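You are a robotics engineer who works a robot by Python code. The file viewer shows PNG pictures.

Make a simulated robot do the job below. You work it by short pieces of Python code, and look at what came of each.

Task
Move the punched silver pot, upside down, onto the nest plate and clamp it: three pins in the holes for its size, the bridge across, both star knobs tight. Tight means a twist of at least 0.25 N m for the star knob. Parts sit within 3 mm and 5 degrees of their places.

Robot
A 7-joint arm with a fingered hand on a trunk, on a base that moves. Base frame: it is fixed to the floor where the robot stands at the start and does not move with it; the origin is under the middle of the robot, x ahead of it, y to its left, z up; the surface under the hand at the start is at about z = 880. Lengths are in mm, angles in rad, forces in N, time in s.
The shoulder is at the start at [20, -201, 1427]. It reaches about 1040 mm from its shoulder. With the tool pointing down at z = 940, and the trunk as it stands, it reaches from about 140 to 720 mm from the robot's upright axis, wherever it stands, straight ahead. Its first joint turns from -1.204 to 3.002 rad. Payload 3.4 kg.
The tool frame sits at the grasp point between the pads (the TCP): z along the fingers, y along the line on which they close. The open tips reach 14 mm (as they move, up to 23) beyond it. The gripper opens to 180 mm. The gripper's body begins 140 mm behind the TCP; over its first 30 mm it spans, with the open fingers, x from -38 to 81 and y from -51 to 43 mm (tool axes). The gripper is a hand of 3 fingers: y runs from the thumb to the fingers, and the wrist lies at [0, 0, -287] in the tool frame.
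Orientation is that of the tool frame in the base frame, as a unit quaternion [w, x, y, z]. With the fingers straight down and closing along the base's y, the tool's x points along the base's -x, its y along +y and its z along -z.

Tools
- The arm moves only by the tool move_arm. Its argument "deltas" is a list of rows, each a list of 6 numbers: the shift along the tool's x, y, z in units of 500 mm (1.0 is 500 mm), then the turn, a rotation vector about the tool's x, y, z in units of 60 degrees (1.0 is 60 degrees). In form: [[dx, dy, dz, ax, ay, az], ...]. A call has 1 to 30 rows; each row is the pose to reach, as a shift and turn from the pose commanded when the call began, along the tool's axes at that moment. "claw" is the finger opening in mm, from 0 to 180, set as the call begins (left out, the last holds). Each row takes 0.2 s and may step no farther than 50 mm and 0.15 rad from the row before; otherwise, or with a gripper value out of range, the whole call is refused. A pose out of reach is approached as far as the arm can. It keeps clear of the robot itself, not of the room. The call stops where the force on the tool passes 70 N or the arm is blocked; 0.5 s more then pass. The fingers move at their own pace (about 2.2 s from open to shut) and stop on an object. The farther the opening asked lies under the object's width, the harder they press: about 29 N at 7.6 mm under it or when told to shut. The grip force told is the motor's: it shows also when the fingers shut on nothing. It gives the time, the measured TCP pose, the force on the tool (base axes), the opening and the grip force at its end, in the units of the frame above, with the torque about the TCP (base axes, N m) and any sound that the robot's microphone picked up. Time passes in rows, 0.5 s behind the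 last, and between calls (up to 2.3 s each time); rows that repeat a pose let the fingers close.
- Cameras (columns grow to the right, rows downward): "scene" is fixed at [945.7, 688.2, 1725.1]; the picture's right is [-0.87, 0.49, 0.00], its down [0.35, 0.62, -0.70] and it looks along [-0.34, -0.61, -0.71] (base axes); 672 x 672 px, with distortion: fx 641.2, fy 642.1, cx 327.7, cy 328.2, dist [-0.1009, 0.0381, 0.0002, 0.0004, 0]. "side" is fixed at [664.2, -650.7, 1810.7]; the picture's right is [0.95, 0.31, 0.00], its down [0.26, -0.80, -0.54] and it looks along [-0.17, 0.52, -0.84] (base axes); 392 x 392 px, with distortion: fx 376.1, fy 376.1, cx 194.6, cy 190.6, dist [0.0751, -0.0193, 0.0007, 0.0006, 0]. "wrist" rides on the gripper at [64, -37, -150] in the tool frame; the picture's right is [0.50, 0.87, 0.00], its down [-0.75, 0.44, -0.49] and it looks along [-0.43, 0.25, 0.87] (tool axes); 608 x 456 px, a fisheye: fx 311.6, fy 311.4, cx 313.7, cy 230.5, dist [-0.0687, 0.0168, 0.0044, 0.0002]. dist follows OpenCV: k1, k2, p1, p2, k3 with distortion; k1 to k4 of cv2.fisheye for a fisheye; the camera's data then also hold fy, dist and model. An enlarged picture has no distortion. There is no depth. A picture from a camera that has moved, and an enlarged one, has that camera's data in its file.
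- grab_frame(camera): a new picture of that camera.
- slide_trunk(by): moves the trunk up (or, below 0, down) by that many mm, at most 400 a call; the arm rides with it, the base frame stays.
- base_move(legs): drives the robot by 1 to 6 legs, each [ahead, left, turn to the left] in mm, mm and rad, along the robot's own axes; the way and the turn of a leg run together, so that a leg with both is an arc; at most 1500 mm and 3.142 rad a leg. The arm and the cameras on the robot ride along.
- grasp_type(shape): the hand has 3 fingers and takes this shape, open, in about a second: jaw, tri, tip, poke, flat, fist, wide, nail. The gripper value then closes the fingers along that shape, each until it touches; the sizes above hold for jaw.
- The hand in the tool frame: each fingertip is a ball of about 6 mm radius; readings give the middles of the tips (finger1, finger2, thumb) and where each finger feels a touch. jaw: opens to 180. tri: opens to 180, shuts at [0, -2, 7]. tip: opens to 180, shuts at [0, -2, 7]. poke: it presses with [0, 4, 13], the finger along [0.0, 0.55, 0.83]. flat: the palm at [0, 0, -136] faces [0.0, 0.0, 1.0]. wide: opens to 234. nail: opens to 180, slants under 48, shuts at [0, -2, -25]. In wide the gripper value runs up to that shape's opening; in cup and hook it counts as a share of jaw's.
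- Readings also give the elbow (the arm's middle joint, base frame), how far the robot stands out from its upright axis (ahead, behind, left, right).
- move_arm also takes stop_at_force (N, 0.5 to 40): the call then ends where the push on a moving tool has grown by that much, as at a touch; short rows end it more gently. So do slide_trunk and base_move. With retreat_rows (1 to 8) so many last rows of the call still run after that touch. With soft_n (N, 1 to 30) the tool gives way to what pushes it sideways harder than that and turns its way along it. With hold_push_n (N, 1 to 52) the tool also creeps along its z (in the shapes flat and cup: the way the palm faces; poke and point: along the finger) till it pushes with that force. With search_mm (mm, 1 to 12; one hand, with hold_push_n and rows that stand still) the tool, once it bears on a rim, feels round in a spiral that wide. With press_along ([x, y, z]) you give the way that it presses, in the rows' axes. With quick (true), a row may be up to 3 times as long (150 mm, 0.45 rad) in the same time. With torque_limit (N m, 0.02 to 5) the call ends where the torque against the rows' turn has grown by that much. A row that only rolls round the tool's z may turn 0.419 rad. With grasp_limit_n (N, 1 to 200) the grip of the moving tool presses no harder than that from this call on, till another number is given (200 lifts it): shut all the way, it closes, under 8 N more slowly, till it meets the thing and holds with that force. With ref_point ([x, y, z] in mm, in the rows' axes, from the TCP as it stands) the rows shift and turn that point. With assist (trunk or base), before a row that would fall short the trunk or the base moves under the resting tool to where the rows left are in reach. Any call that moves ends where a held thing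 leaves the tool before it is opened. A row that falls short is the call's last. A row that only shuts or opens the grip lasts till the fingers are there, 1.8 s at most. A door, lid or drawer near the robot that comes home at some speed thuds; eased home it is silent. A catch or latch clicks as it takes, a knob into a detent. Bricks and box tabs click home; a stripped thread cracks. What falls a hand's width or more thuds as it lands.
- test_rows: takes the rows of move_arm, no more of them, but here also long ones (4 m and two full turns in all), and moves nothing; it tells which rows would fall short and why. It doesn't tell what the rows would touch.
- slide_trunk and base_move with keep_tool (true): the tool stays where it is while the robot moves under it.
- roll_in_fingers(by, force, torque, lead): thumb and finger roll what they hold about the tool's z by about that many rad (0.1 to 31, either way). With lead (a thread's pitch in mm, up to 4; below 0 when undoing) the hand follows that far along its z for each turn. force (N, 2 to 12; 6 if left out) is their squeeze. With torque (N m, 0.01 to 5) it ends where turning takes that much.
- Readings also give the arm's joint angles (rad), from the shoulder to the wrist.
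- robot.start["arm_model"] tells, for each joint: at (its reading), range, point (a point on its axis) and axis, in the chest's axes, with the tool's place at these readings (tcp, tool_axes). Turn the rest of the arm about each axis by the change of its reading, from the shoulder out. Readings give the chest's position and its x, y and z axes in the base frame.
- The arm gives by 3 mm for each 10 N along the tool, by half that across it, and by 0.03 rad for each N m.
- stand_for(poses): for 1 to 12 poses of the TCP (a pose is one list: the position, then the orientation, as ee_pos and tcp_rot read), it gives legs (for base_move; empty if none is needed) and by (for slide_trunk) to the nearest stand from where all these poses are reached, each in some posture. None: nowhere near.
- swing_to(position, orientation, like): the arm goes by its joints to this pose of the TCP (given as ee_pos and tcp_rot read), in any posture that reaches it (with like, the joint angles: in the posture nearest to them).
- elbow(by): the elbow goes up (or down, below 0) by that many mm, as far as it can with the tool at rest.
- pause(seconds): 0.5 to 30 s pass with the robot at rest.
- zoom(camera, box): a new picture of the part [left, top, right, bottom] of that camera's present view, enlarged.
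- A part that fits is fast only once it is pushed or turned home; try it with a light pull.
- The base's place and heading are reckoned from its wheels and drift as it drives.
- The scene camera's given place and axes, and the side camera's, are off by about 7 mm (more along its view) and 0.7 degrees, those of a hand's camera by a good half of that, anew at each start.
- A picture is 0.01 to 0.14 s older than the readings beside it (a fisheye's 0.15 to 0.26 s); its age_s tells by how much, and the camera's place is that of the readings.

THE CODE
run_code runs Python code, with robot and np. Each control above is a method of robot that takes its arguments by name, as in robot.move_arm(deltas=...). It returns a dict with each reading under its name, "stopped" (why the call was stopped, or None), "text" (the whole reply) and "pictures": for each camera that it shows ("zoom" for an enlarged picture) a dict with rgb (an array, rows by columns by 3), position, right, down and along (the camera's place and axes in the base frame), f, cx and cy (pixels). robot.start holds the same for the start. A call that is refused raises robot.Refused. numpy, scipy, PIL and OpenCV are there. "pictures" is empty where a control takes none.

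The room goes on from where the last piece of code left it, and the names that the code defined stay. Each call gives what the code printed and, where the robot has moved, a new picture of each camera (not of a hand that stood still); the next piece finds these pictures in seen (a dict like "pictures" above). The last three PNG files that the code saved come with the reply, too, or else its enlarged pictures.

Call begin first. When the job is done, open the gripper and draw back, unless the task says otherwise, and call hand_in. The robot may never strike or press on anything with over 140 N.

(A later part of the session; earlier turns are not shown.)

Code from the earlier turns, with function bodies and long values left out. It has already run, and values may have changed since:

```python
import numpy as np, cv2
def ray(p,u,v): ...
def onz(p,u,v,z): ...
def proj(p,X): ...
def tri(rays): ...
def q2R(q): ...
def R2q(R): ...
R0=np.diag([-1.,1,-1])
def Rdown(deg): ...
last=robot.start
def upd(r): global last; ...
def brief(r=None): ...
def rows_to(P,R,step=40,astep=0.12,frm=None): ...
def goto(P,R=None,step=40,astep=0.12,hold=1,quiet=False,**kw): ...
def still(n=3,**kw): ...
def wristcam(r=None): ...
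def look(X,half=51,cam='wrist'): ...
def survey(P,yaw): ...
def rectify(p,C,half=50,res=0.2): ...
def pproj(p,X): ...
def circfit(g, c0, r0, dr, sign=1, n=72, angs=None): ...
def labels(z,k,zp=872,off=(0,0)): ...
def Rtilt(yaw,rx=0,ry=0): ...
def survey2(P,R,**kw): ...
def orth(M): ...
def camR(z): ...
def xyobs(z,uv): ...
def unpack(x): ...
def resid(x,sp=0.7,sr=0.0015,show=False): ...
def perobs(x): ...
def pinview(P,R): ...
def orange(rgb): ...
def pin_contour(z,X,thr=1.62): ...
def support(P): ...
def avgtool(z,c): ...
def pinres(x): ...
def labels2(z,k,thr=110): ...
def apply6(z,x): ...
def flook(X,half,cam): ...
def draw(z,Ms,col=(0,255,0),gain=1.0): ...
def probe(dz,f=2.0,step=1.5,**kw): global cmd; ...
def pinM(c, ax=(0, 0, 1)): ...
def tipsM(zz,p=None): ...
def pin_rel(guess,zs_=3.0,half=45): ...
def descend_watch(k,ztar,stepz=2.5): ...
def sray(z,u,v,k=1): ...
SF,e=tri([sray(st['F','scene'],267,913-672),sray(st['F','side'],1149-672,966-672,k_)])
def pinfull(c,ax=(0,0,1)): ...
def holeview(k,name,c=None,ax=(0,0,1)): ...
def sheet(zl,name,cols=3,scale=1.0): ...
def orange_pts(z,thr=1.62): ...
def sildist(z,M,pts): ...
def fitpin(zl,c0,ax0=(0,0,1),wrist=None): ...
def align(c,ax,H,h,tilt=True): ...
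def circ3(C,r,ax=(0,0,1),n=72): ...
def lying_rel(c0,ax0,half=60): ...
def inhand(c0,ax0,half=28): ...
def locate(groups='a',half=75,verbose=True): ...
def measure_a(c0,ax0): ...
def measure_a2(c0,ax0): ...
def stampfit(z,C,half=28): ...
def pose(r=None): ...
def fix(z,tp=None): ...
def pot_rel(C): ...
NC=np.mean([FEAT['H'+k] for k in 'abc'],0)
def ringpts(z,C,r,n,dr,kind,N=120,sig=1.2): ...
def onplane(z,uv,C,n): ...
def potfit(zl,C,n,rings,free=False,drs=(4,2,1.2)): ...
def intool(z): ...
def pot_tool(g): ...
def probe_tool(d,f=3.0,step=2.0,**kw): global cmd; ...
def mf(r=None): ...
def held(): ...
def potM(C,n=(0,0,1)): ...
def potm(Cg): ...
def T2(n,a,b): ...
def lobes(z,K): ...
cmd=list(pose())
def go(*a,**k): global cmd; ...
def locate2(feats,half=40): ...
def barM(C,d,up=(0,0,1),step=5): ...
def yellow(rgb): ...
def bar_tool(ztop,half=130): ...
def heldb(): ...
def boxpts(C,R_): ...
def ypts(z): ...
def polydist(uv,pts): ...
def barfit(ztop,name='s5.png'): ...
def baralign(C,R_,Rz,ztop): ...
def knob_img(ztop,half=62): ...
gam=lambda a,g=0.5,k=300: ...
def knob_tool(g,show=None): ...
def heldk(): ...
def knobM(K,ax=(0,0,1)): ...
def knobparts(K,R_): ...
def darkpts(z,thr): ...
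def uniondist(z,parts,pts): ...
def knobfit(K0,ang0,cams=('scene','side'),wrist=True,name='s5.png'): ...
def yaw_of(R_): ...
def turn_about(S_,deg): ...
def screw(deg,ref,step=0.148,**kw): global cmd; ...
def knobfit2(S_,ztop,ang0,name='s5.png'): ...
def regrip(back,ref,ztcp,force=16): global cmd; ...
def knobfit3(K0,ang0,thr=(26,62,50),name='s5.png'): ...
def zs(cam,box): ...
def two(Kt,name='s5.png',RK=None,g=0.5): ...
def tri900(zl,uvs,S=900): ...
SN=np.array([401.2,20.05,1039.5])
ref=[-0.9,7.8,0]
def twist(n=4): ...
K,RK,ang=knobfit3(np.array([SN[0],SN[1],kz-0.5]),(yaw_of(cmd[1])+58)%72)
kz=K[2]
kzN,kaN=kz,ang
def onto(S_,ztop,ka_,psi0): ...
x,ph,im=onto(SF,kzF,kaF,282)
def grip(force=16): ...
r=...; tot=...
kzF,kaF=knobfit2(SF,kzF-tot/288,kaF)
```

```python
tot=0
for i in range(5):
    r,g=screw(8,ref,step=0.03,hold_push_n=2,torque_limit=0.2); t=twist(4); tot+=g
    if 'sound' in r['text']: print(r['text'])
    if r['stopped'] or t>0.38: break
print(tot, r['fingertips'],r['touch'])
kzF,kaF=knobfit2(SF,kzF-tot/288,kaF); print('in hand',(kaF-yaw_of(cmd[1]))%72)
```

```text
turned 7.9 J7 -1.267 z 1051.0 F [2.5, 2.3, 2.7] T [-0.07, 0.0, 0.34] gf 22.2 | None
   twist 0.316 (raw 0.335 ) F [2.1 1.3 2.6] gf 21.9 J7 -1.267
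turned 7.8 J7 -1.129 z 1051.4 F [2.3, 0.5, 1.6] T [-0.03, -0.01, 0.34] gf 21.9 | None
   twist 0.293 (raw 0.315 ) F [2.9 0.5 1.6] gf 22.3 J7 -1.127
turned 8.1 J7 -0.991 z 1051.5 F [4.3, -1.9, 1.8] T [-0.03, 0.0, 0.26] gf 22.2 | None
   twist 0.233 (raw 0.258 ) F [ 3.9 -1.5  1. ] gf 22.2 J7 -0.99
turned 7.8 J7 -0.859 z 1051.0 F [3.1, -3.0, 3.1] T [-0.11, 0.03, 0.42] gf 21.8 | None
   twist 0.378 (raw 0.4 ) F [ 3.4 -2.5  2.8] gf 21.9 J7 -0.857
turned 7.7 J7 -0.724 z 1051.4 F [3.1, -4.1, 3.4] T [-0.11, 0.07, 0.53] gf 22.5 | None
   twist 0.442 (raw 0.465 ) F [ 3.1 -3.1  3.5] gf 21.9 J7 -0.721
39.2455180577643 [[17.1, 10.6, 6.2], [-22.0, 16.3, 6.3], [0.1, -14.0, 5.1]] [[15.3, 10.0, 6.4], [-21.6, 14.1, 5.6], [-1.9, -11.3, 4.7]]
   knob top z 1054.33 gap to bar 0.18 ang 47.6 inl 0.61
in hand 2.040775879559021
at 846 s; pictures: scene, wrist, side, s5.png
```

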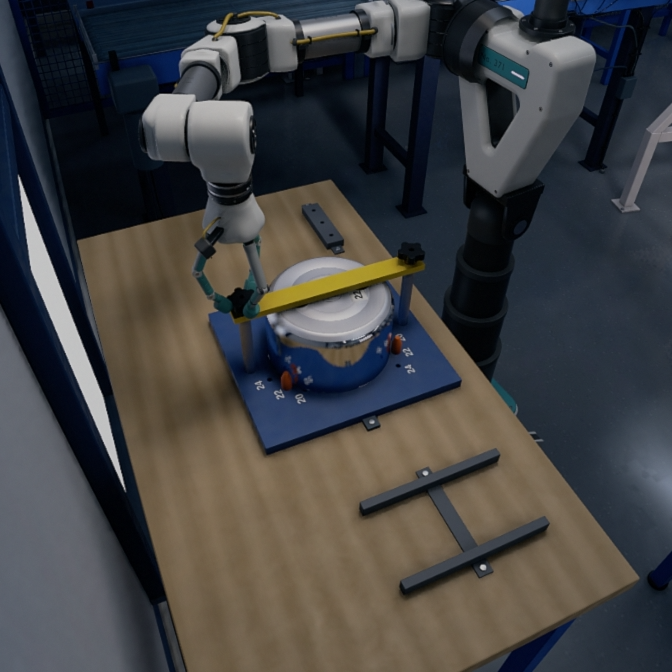

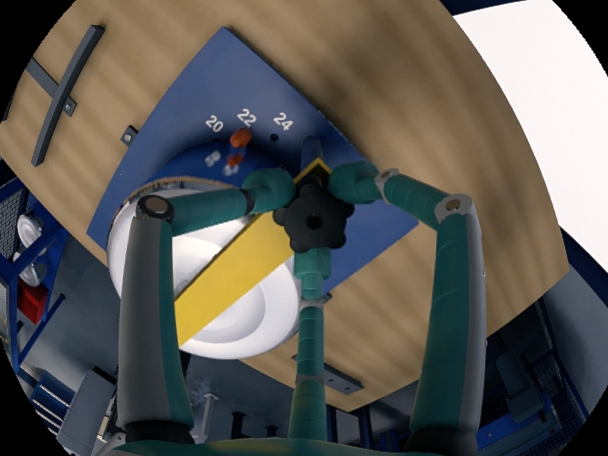

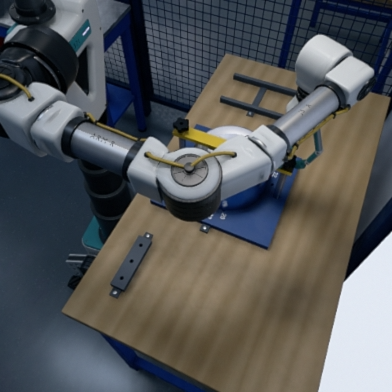

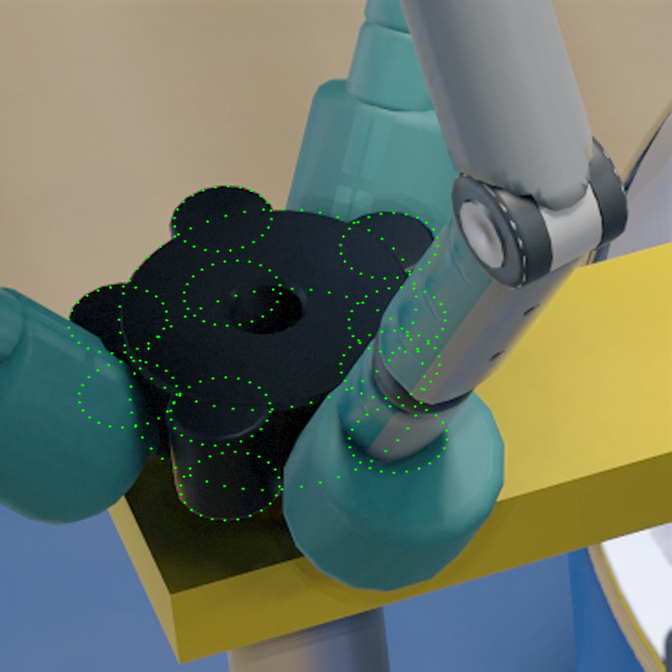

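```python
r=still(3,claw=76)
go(cmd[0]+[0,0,55],hold=1)
kzF,kaF=knobfit2(SF,kzF,kaF,name='s6.png')
x,ph,im=onto(SN,kzN,kaN%72,280); sheet([im],'s5.png',cols=1)
```

```text
t 849.4 p [ 697.85   -3.   1107.6 ] rot [   0.68   -0.85 -170.48] F [-0.1, -0.3, -0.4] T [0.0, 0.01, 0.02] w 76.4 gf 0.2 stop None
   err [-1.46 -0.31  1.2 ] [-0.53 -0.5  -0.02]
   knob top z 1054.4 gap to bar 0.25 ang 47.5 inl 0.49
psi 287.5423061528004 err [1.44 0.05 1.16] J7 -1.515
   knob in hand frame [ -6.48   0.65 -21.65] inl 0.34 lobe angle 6.1
at 855 s; pictures: scene, wrist, side, s6.png, s5.png
```

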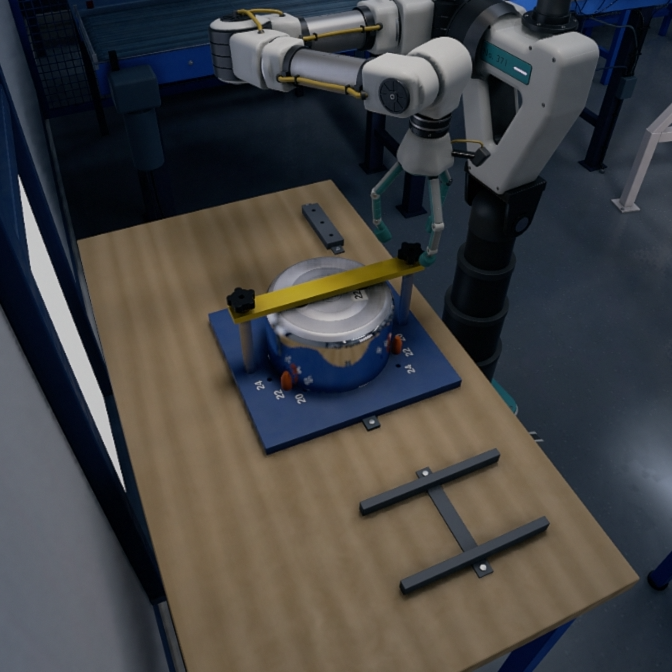

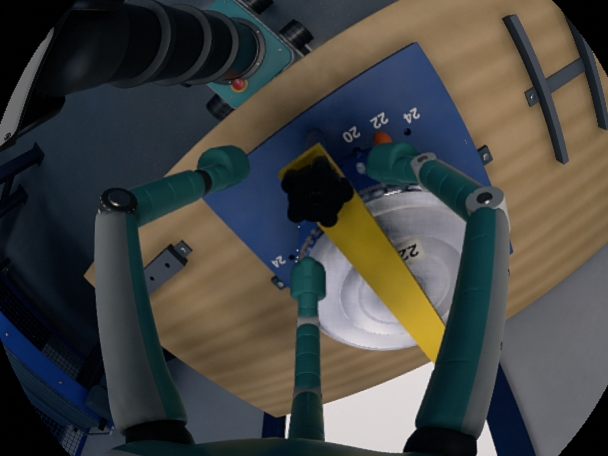

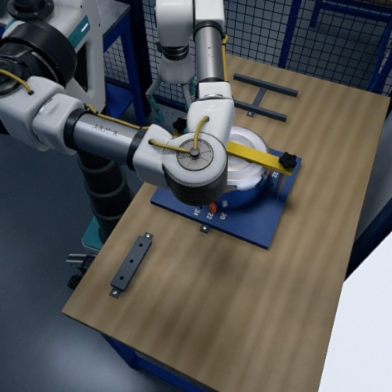

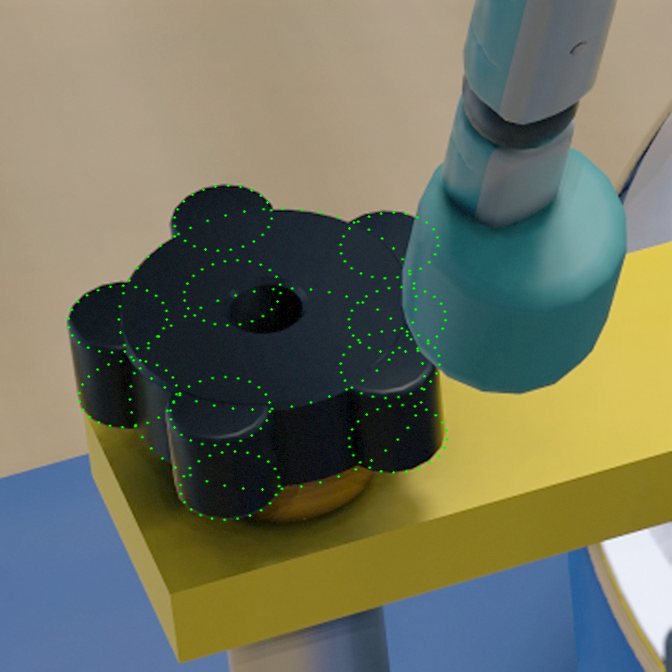

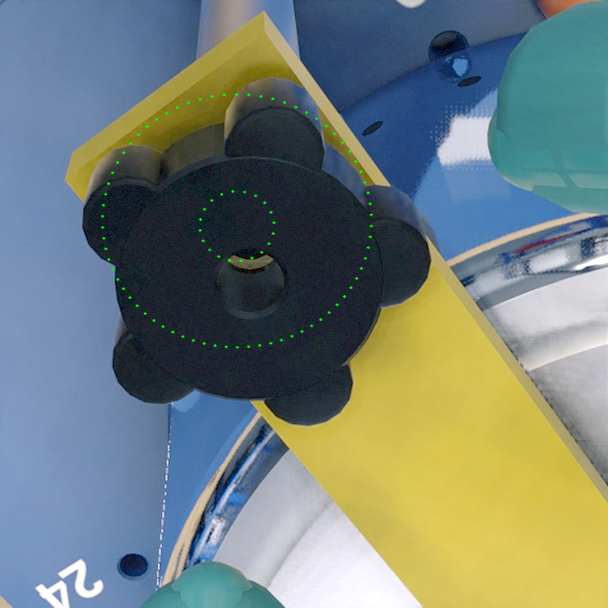

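```python
go(cmd[0]+cmd[1]@R0@np.array([-1.0,-1.0,0]),hold=0,quiet=True)
r=probe(-23.5,4.0,3.0); assert not r['stopped']
grip(22); brief(); twist(2)
tot=0; t=0
for i in range(12):
    r,g=screw(16 if t<0.2 else 8,ref,step=0.04,hold_push_n=2,torque_limit=0.25); t=twist(3); tot+=g
    if 'sound' in r['text']: print(r['text'])
    if r['stopped'] or t>0.39: break
print(tot, r['fingertips'],r['touch'])
K,RK,ang=knobfit3(np.array([SN[0],SN[1],kzN-0.1]),(yaw_of(cmd[1])+68)%72); print('gap',K[2]-25.7-1028.45,'was',kaN%72,'in hand',(ang-yaw_of(cmd[1]))%72)
```

```text
t 857.4 p [ 392.35   16.9  1051.6 ] rot [ -0.37  -0.25 -72.43] F [0.2, -0.6, 0.6] T [0.01, -0.01, -0.02] w 76.4 gf 0.1 stop None
   grip [[21.0, 11.3, 7.8], [-20.2, 12.6, 7.1], [-0.7, -18.5, 6.2]] [[18.3, 10.4, 7.1], [-17.9, 10.7, 7.0], [-0.1, -15.9, 6.3]] [-1.54, 0.3, 0.0] [0.04, -0.02, -0.03] 22.2
t 861.8 p [ 392.25   16.5  1051.3 ] rot [ -0.37  -0.25 -72.43] F [-2.2, 0.7, 0.4] T [0.04, -0.02, -0.03] w 33.6 gf 22.2 stop None
   twist -0.013 (raw -0.01 ) F [-2.9 -0.1 -0.1] gf 21.8 J7 -1.522
turned 9.9 J7 -1.351 z 1051.0 F [-2.4, -0.4, -0.6] T [0.02, -0.05, 0.2] gf 21.7 | stopped in row 6: the torque grew by the amount asked; the commanded pose is now the measured one
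   twist 0.199 (raw 0.2 ) F [-2.8  0.1 -0.1] gf 22.2 J7 -1.351
9.860776152663645 [[18.9, 12.0, 7.4], [-20.0, 13.3, 7.1], [-0.7, -18.5, 6.2]] [[16.7, 10.4, 6.9], [-18.1, 11.1, 6.8], [-0.4, -16.1, 7.0]]
knob top [ 400.66   19.64 1054.33] lean [-0.   -0.89] ang 47.4 hub [ 400.66   20.04 1028.63] tool off [-0.66 -2.03 -0.82] inl 0.68
gap 0.1798292356706952 was 55.54230615280039 in hand 57.759438431660726
at 867 s; pictures: scene, wrist, side, s5.png
```

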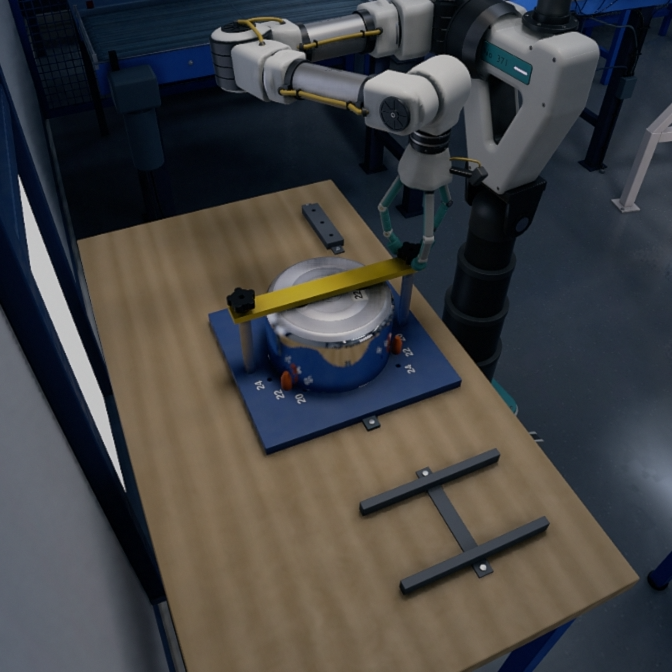

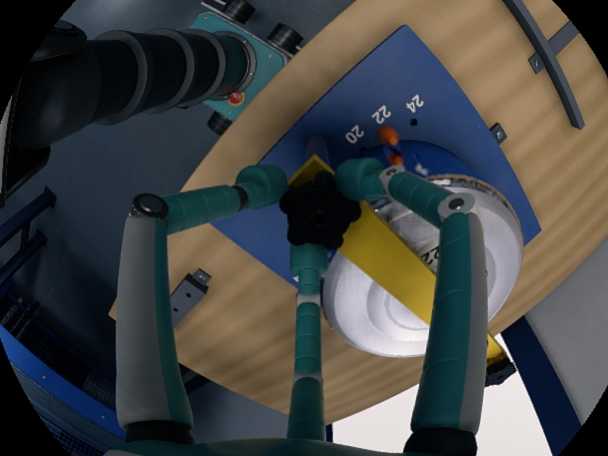

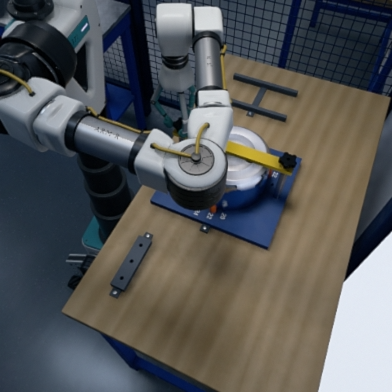

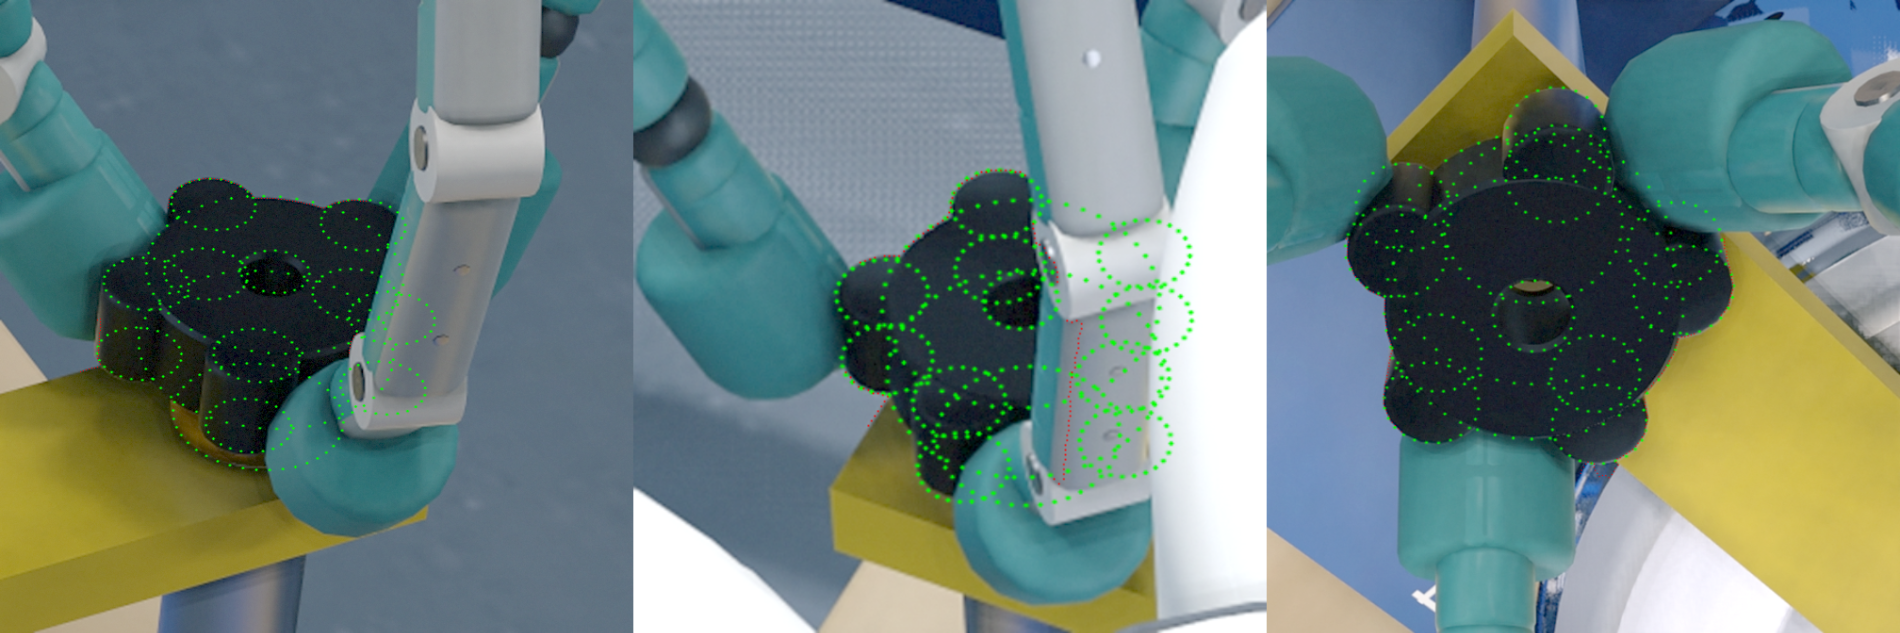

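```python
a0=ang; tot=0
for i in range(9):
    r,g=screw(8,ref,step=0.03,hold_push_n=2,torque_limit=0.25); t=twist(4); tot+=g
    if 'sound' in r['text']: print(r['text'])
    if r['stopped'] or t>0.40: break
print(tot, r['fingertips'],r['touch'])
kzN,kaN=knobfit2(SN,kzN-0.1,0,name='s6.png')
K,RK,ang=knobfit3(np.array([SN[0],SN[1],1054.3]),kaN); print('gap',K[2]-25.7-1028.45,'turned',(a0-ang)%72,'in hand',(ang-yaw_of(cmd[1]))%72)
```

```text
turned 7.5 J7 -1.216 z 1051.5 F [-1.5, 0.8, 1.6] T [0.01, 0.0, 0.33] gf 21.9 | None
   twist 0.278 (raw 0.283 ) F [-2.4  0.8  2.3] gf 22.5 J7 -1.215
turned 7.6 J7 -1.08 z 1051.0 F [-2.6, 0.0, 1.7] T [0.01, -0.03, 0.41] gf 21.6 | None
   twist 0.309 (raw 0.308 ) F [-2.1  0.3  2.3] gf 21.8 J7 -1.077
turned 7.9 J7 -0.941 z 1050.5 F [-1.7, 0.3, 2.2] T [0.01, 0.04, 0.44] gf 22.1 | None
   twist 0.396 (raw 0.392 ) F [-1.5  0.1  2.5] gf 22.3 J7 -0.941
turned 8.1 J7 -0.805 z 1050.9 F [1.9, 3.3, 0.4] T [-0.09, 0.03, 0.36] gf 22.1 | None
   twist 0.372 (raw 0.402 ) F [ 1.7  3.5 -0.1] gf 21.9 J7 -0.805
turned 8.0 J7 -0.665 z 1050.9 F [3.3, 4.9, 1.8] T [-0.06, 0.02, 0.43] gf 21.8 | None
   twist 0.32 (raw 0.368 ) F [3.2 5.2 1.7] gf 21.7 J7 -0.66
turned 8.8 J7 -0.511 z 1049.6 F [4.1, 3.9, 2.8] T [-0.12, -0.02, 0.1] gf 21.9 | None
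   twist 0.247 (raw 0.295 ) F [4.6 4.1 1.8] gf 22.1 J7 -0.52
turned 7.4 J7 -0.394 z 1050.3 F [4.8, 2.6, 2.0] T [-0.11, -0.02, 0.54] gf 21.9 | None
   twist 0.478 (raw 0.53 ) F [5.7 3.4 2.2] gf 22.0 J7 -0.394
55.35867137480787 [[17.0, 6.4, 4.6], [-21.9, 15.4, 7.0], [0.1, -14.5, 5.4]] [[13.1, 6.3, 4.8], [-20.6, 13.4, 7.5], [-0.3, -12.0, 4.7]]
   knob top z 1054.37 gap to bar 0.22 ang 8.1 inl 0.44
knob top [ 400.64   19.64 1054.26] lean [-0.78 -0.92] ang 8.1 hub [ 400.99   20.05 1028.56] tool off [ 3.2  -0.79 -0.6 ] inl 0.78
gap 0.10726600013458665 turned 39.371443799671425 in hand 2.3879946319893293
at 893 s; pictures: scene, wrist, side, s6.png, s5.png
```

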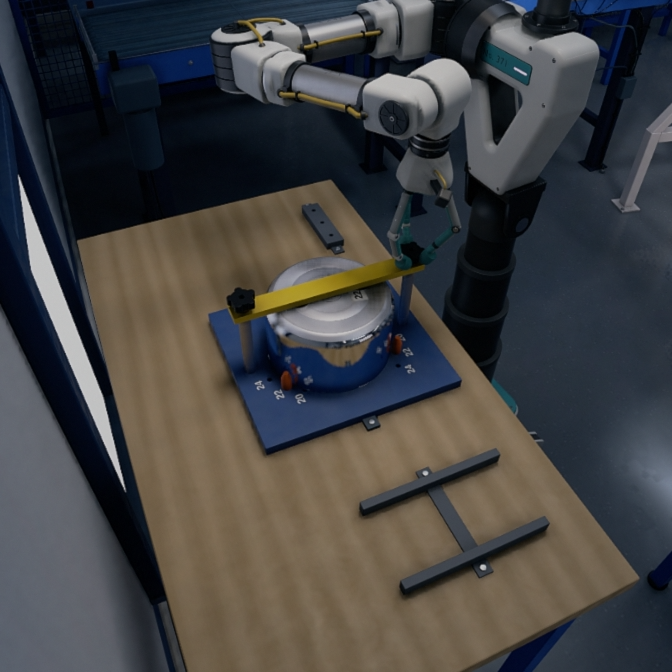

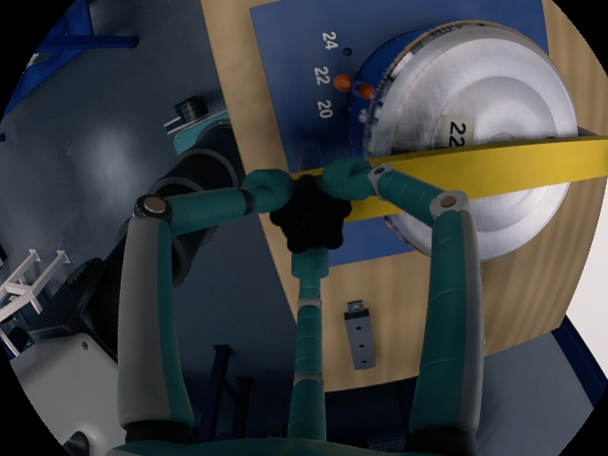

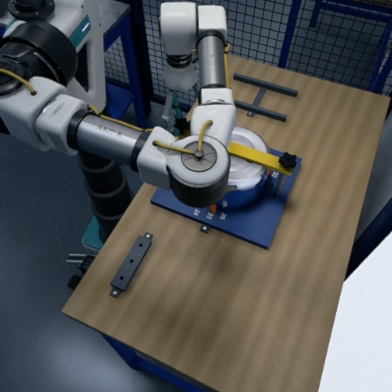

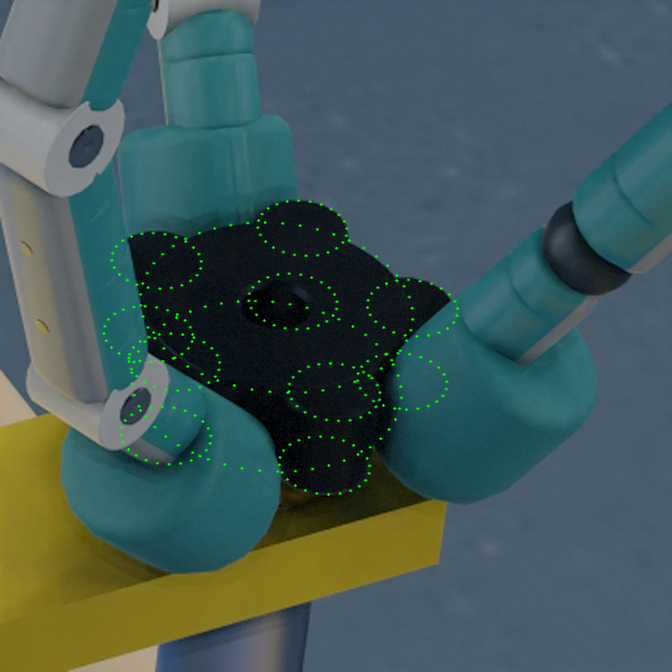

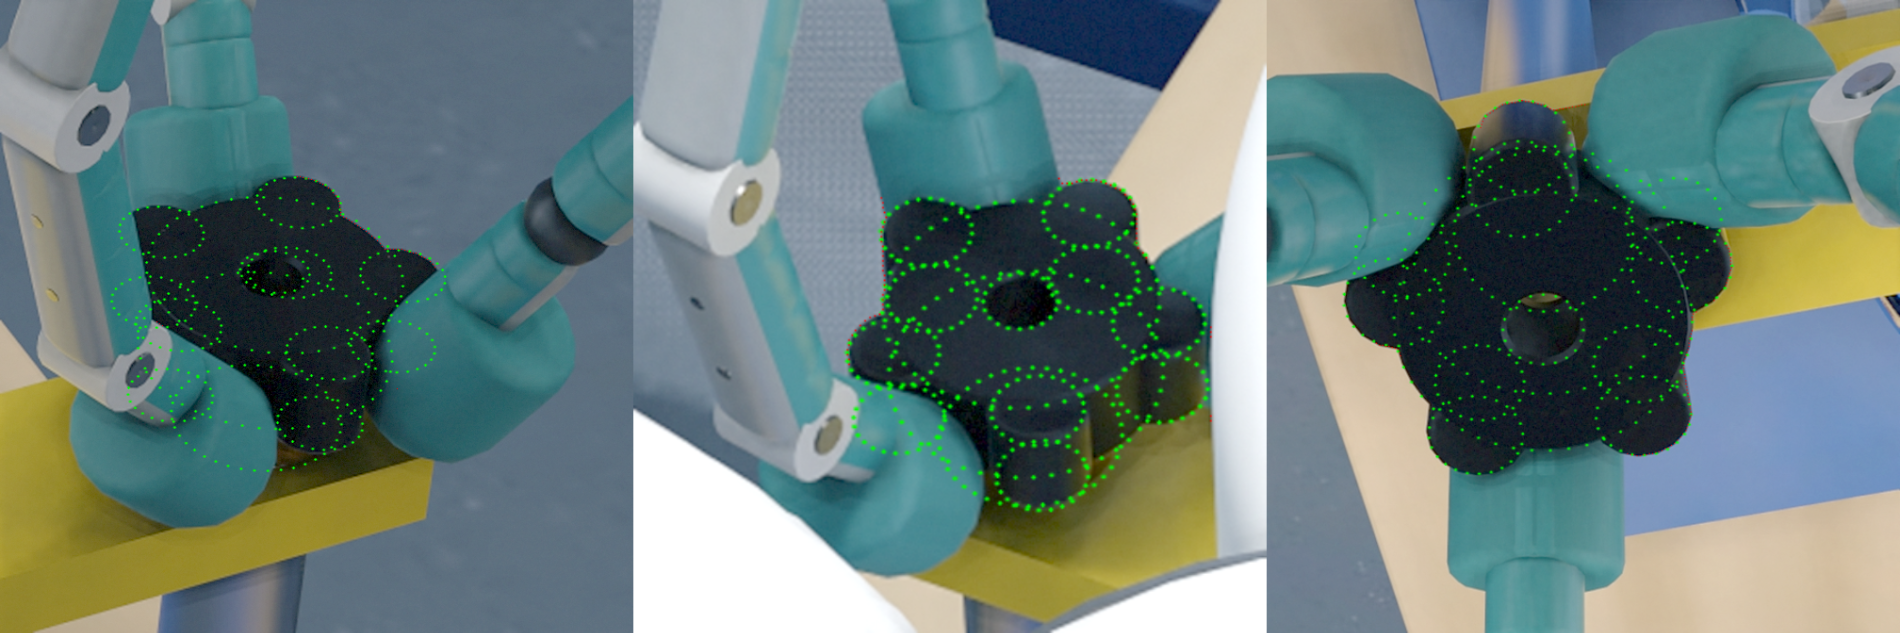

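```python
r=still(3,claw=80)
go(cmd[0]+[0,0,70],hold=1)
go([450,-230,1140],Rdown(200),hold=0,quiet=True)
go([430,-420,1140],Rdown(160),hold=4,claw=110)
print(last['text'])
kzF2,kaF2=knobfit2(SF,kzF,kaF,name='s6.png')
kzN2,kaN2=knobfit2(SN,1054.3,kaN,name='s7.png')
```

```text
t 896.6 p [ 395.05   27.   1119.5 ] rot [  -0.15   -0.89 -138.16] F [-0.6, -0.1, 0.8] T [-0.03, -0.02, 0.03] w 79.8 gf 0.1 stop None
   err [-1.82 -0.18 -0.8 ] [-0.68 -0.14  0.15]
t 900.5 p [ 427.25 -420.4  1143.2 ] rot [ -0.32   0.97 159.72] F [-0.3, -0.4, 0.1] T [-0.03, 0.02, 0.01] w 110.1 gf 0.1 stop None
   err [-2.75 -0.4   3.2 ] [-0.72 -0.11 -0.28]
clock: 900.5
ee_pos: [427.5, -420.1, 1142.5]
tcp_rot: [0.006, 0.984, -0.176, 0.002]
wrist_force: [-0.3, -0.4, 0.1]
mean force: [-0.09, -0.8, 0.12]
torque: [-0.03, 0.02, 0.01]
gripper_width: 110.1
gripper_force: 0.1
shape: jaw
fingertips: [[52.5, 31.3, 6.7], [-53.4, 31.2, 7.3], [-0.1, -60.9, 6.9]]
joint angles: [1.573, 1.625, -1.168, 2.206, -1.346, 1.892, -0.595]
elbow: [175.5, -636.3, 1317.4]
joints allow a turn about the tool's z of: [3.491, -2.269]
trunk travel left (down, up): [-410.0, 132.0]
robot x, y, heading: [134.6, -49.8, 0.01]
stands out: [385.0, 286.0, 268.0, 666.0]
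chest position: [142.0, -55.1, 1305.3]
chest axes: [[0.9999, 0.0063, -0.0127], [-0.0062, 1.0, 0.0057], [0.0127, -0.0056, 0.9999]]
   knob top z 1054.3 gap to bar 0.15 ang 46.9 inl 0.47
   knob top z 1054.53 gap to bar 0.38 ang 7.7 inl 0.58
at 901 s; pictures: scene, wrist, side, s6.png, s7.png
```

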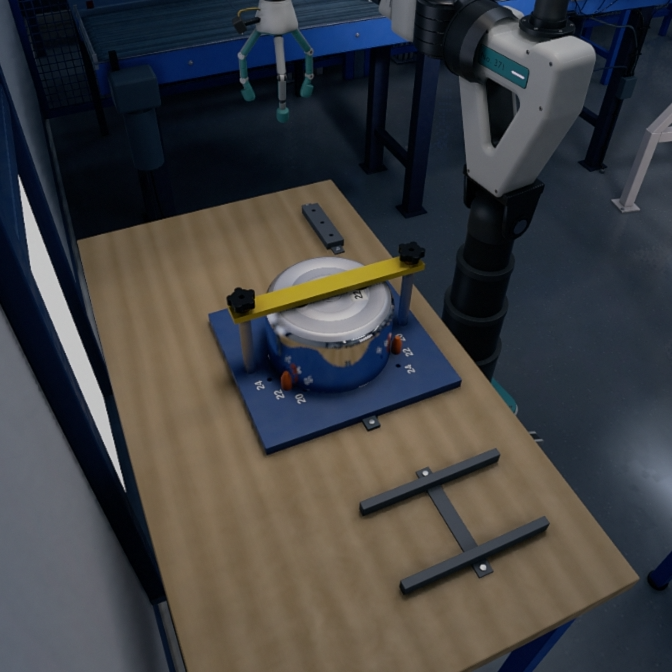

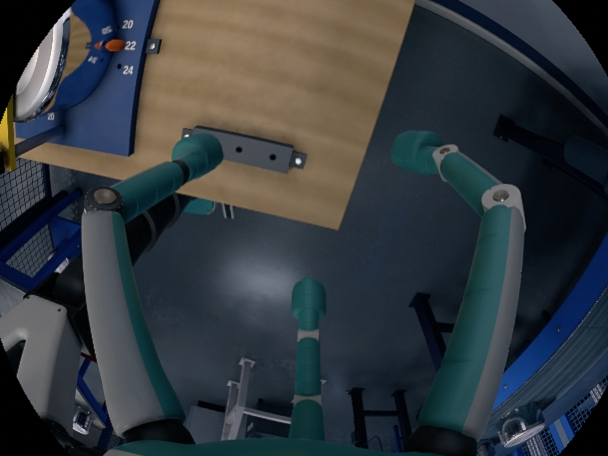

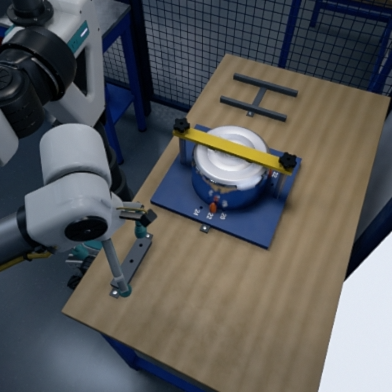

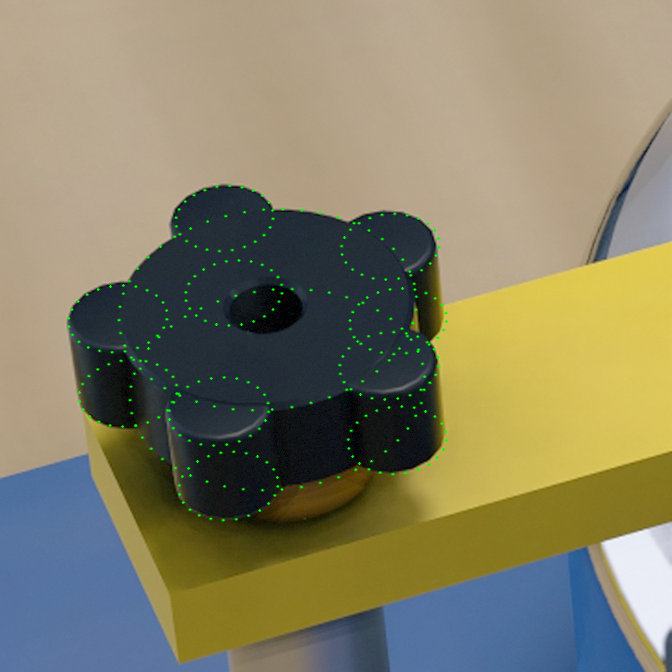

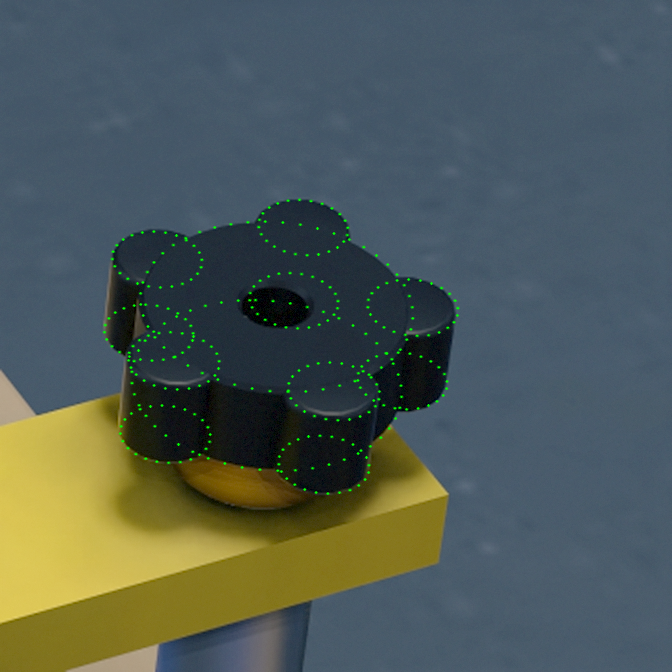

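```python
out=barfit(1028.5,name='s6.png')
try:
    o=potm(NC+[0,0,126.5]); print([a for a in (o if isinstance(o,tuple) else [o]) if np.size(a)<20]); print('NC',NC)
except Exception as e: print('potm',e)
a=zs('scene',[195,215,475,495])['rgb']; b=zs('side',[140,100,310,270])['rgb']
sheet([cv2.resize(gam(a,0.7),(900,900)),cv2.resize(gam(b,0.8),(900,900))],'s7.png',cols=2)
```

```text
bar top [ 549.09    3.27 1028.82] roll,pitch,yaw [ 0.57 -0.01 -0.09] holeN-stud [ -0.68  -0.65 -22.59] holeF-stud [ -0.44  -0.84 -22.59] inl 0.52
pot vs nest [ -0.22  -0.39 123.94] [0.08, 0.08] [18.58  0.44] [18.01  0.66]
[array([ 549.52,    3.49, 1005.58])]
NC [549.74   3.88 881.63]
at 901 s; pictures: s6.png, s7.png
```

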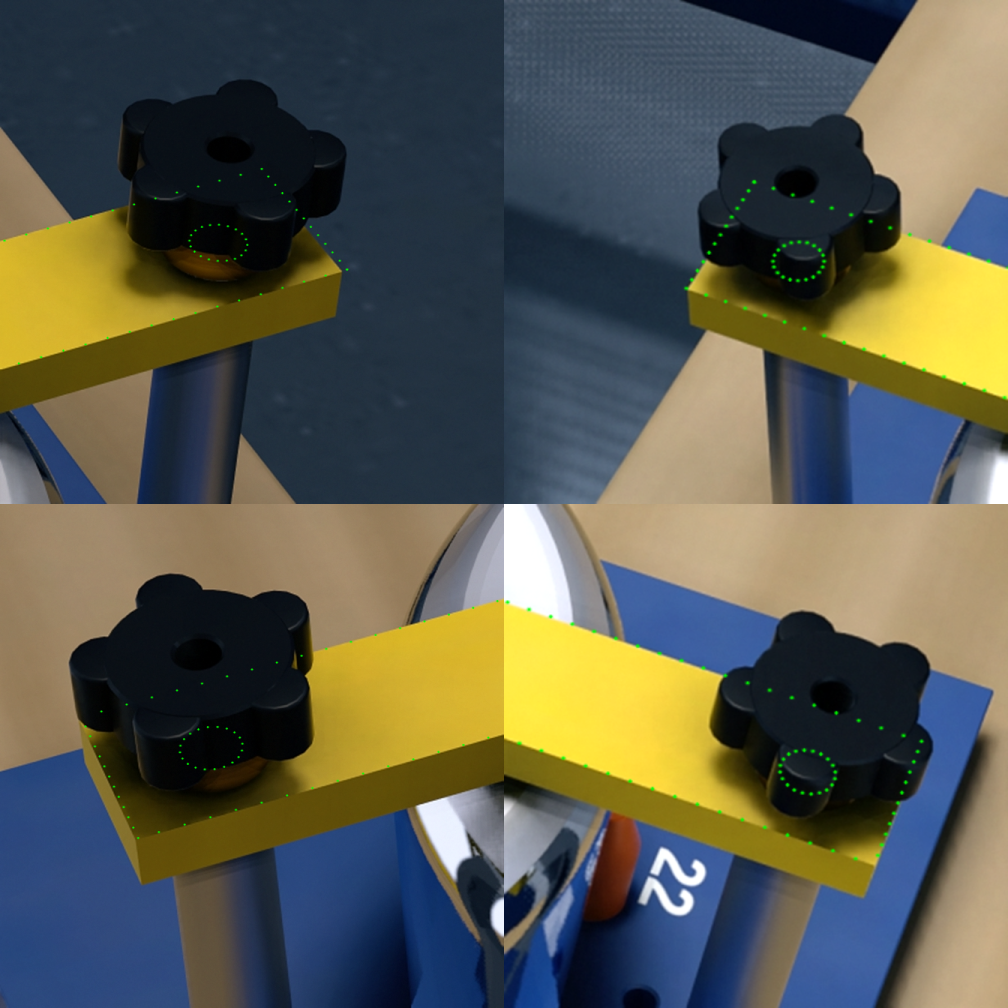

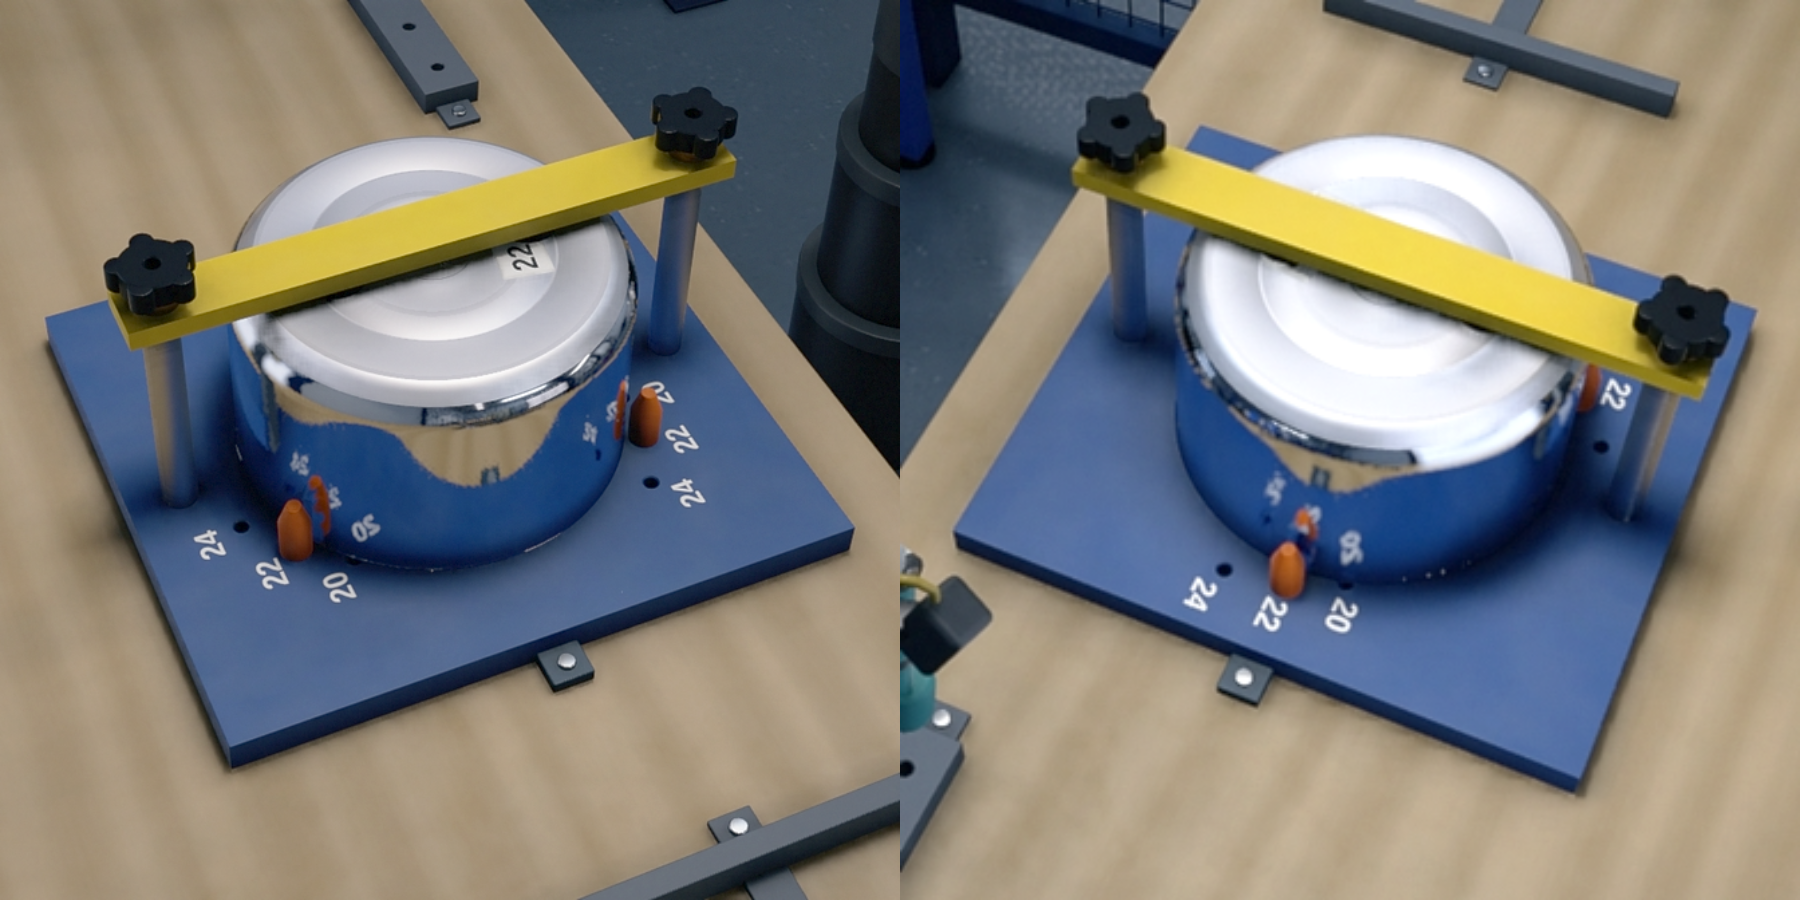

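```python
go([560,-230,1140],Rdown(200),hold=0,quiet=True,claw=76)
x,ph,im=onto(SF,kzF2,kaF2-15,200)
go(cmd[0]+[-0.3,0,0],hold=0,quiet=True)
r=probe(-23.0,4.0,3.0); assert not r['stopped']
grip(22); brief(); twist(2)
tot=0
for i in range(8):
    r,g=screw(3,ref,step=0.015,torque_limit=0.3); t=twist(3); tot+=g
    if t>0.31: break
print(tot,r['fingertips'],r['touch'])
k3=knobfit2(SF,kzF2,kaF2); print('was',kaF2)
```

```text
psi 191.93228042156107 err [-1.04  2.04 -0.96] J7 -0.75
   knob in hand frame [ -0.23   7.5  -21.66] inl 0.74 lobe angle 3.6
t 910.7 p [ 695.85   -3.3  1051.7 ] rot [   0.17   -0.68 -168.06] F [0.1, -0.5, -0.4] T [0.0, 0.01, -0.04] w 75.8 gf 0.1 stop None
   grip [[20.7, 10.0, 6.1], [-25.4, 15.2, 7.3], [0.2, -15.7, 5.9]] [[17.5, 11.1, 6.0], [-22.7, 13.2, 7.1], [-1.3, -13.7, 6.0]] [0.74, 2.67, 0.11] [-0.05, 0.06, 0.13] 22.1
t 915.3 p [ 695.95   -1.6  1050.8 ] rot [   0.17   -0.84 -167.71] F [2.0, 3.5, -0.1] T [-0.05, 0.06, 0.13] w 34.3 gf 22.1 stop None
   twist 0.16 (raw 0.175 ) F [1.6 3.5 0.2] gf 21.9 J7 -0.747
turned 2.9 J7 -0.698 z 1050.9 F [3.4, 3.9, 0.0] T [-0.03, 0.01, 0.24] gf 21.8 | None
   twist 0.219 (raw 0.237 ) F [ 2.1  3.6 -0.1] gf 21.8 J7 -0.698
turned 2.9 J7 -0.646 z 1051.0 F [0.8, 3.7, 0.3] T [-0.04, 0.02, 0.31] gf 21.8 | None
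   twist 0.319 (raw 0.327 ) F [1.  4.4 0.2] gf 22.0 J7 -0.646
5.751061630996222 [[20.5, 11.2, 6.0], [-25.5, 13.5, 7.3], [0.2, -15.7, 5.9]] [[17.8, 11.0, 5.6], [-22.7, 12.7, 6.8], [-2.2, -13.3, 6.2]]
   knob top z 1054.21 gap to bar 0.06 ang 44.7 inl 0.59
was 46.93228042156106
at 922 s; pictures: scene, wrist, side, s5.png
```

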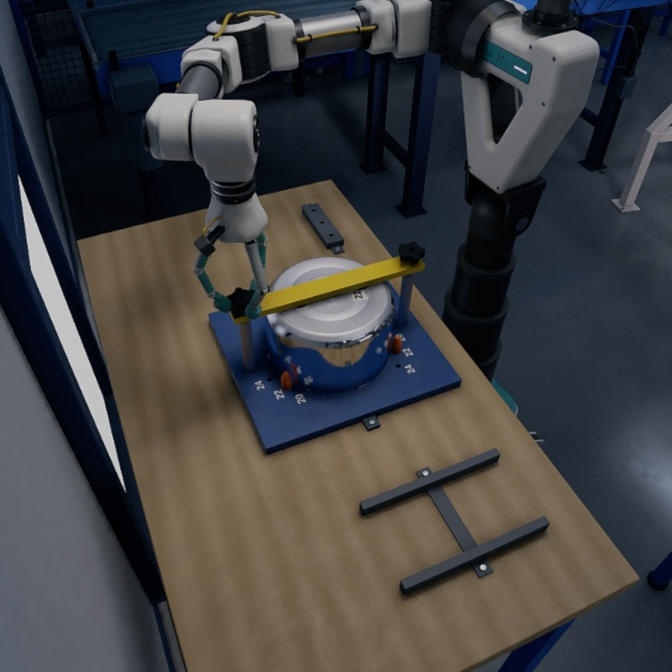

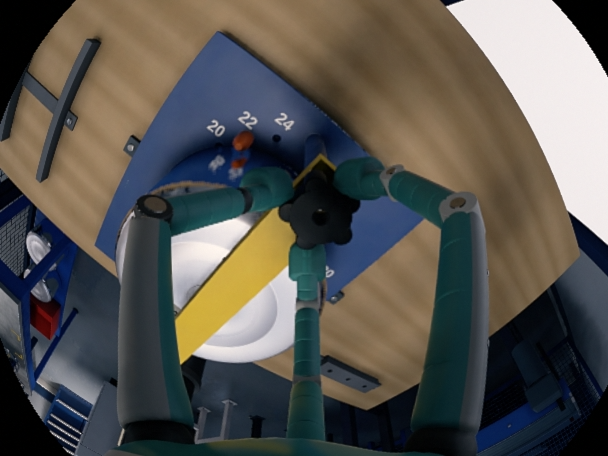

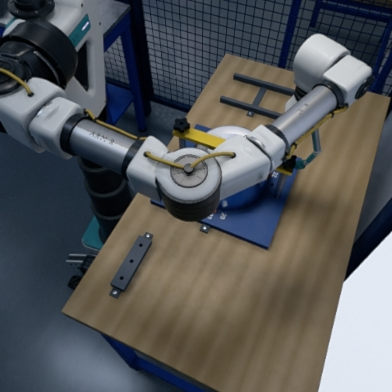

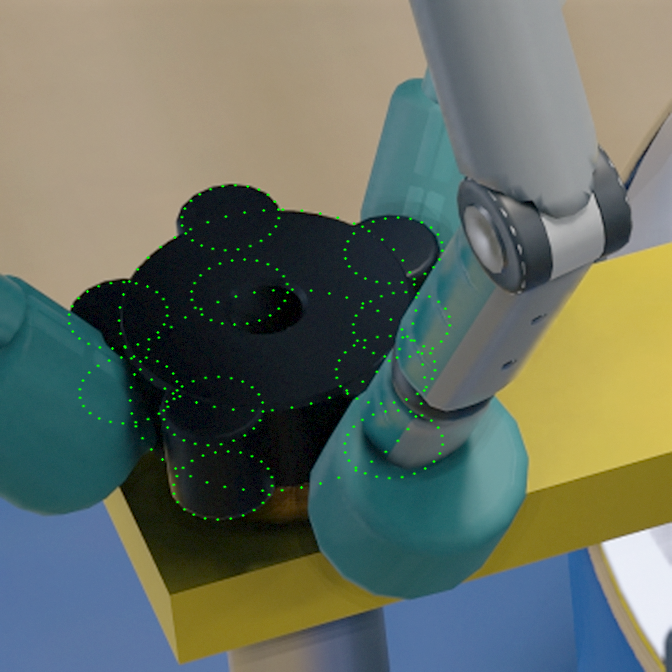

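```python
t=twist(6); k3=knobfit2(SF,kzF2,kaF2)
for i in range(4):
    r,g=screw(3,ref,step=0.015,torque_limit=0.3); t=twist(4); k3=knobfit2(SF,kzF2,kaF2)
    if 'sound' in r['text']: print(r['text'])
    if t>0.42: break
print(r['fingertips'],r['touch'])
```

```text
twist 0.309 (raw 0.322 ) F [1.6 4.3 0. ] gf 21.9 J7 -0.646
   knob top z 1054.2 gap to bar 0.05 ang 43.5 inl 0.51
turned 3.1 J7 -0.597 z 1051.4 F [0.0, 2.4, -0.9] T [-0.04, 0.0, 0.38] gf 22.2 | None
   twist 0.355 (raw 0.36 ) F [ 0.8  2.2 -0.1] gf 22.1 J7 -0.593
   knob top z 1054.2 gap to bar 0.05 ang 41.4 inl 0.51
turned 2.9 J7 -0.546 z 1051.3 F [3.6, 2.8, -0.4] T [-0.04, -0.04, 0.45] gf 21.9 | None
   twist 0.37 (raw 0.393 ) F [3.2 3.3 0.2] gf 22.3 J7 -0.545
   knob top z 1054.19 gap to bar 0.04 ang 39.7 inl 0.56
turned 2.5 J7 -0.501 z 1051.3 F [3.0, 2.6, 0.7] T [0.03, -0.04, 0.46] gf 22.3 | None
   twist 0.384 (raw 0.405 ) F [ 3.1  3.  -0. ] gf 21.6 J7 -0.499
   knob top z 1054.21 gap to bar 0.06 ang 37.8 inl 0.56
turned 2.9 J7 -0.447 z 1052.0 F [3.5, 3.4, -0.3] T [-0.04, 0.03, 0.51] gf 22.2 | None
   twist 0.382 (raw 0.402 ) F [3.3 3.1 0.1] gf 22.3 J7 -0.442
   knob top z 1054.2 gap to bar 0.05 ang 35.2 inl 0.48
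[[19.6, 11.0, 5.6], [-25.7, 14.9, 7.1], [0.1, -15.1, 6.2]] [[19.3, 10.5, 7.2], [-22.6, 13.5, 6.7], [-2.5, -12.2, 6.5]]
at 939 s; pictures: scene, wrist, side, s5.png
```

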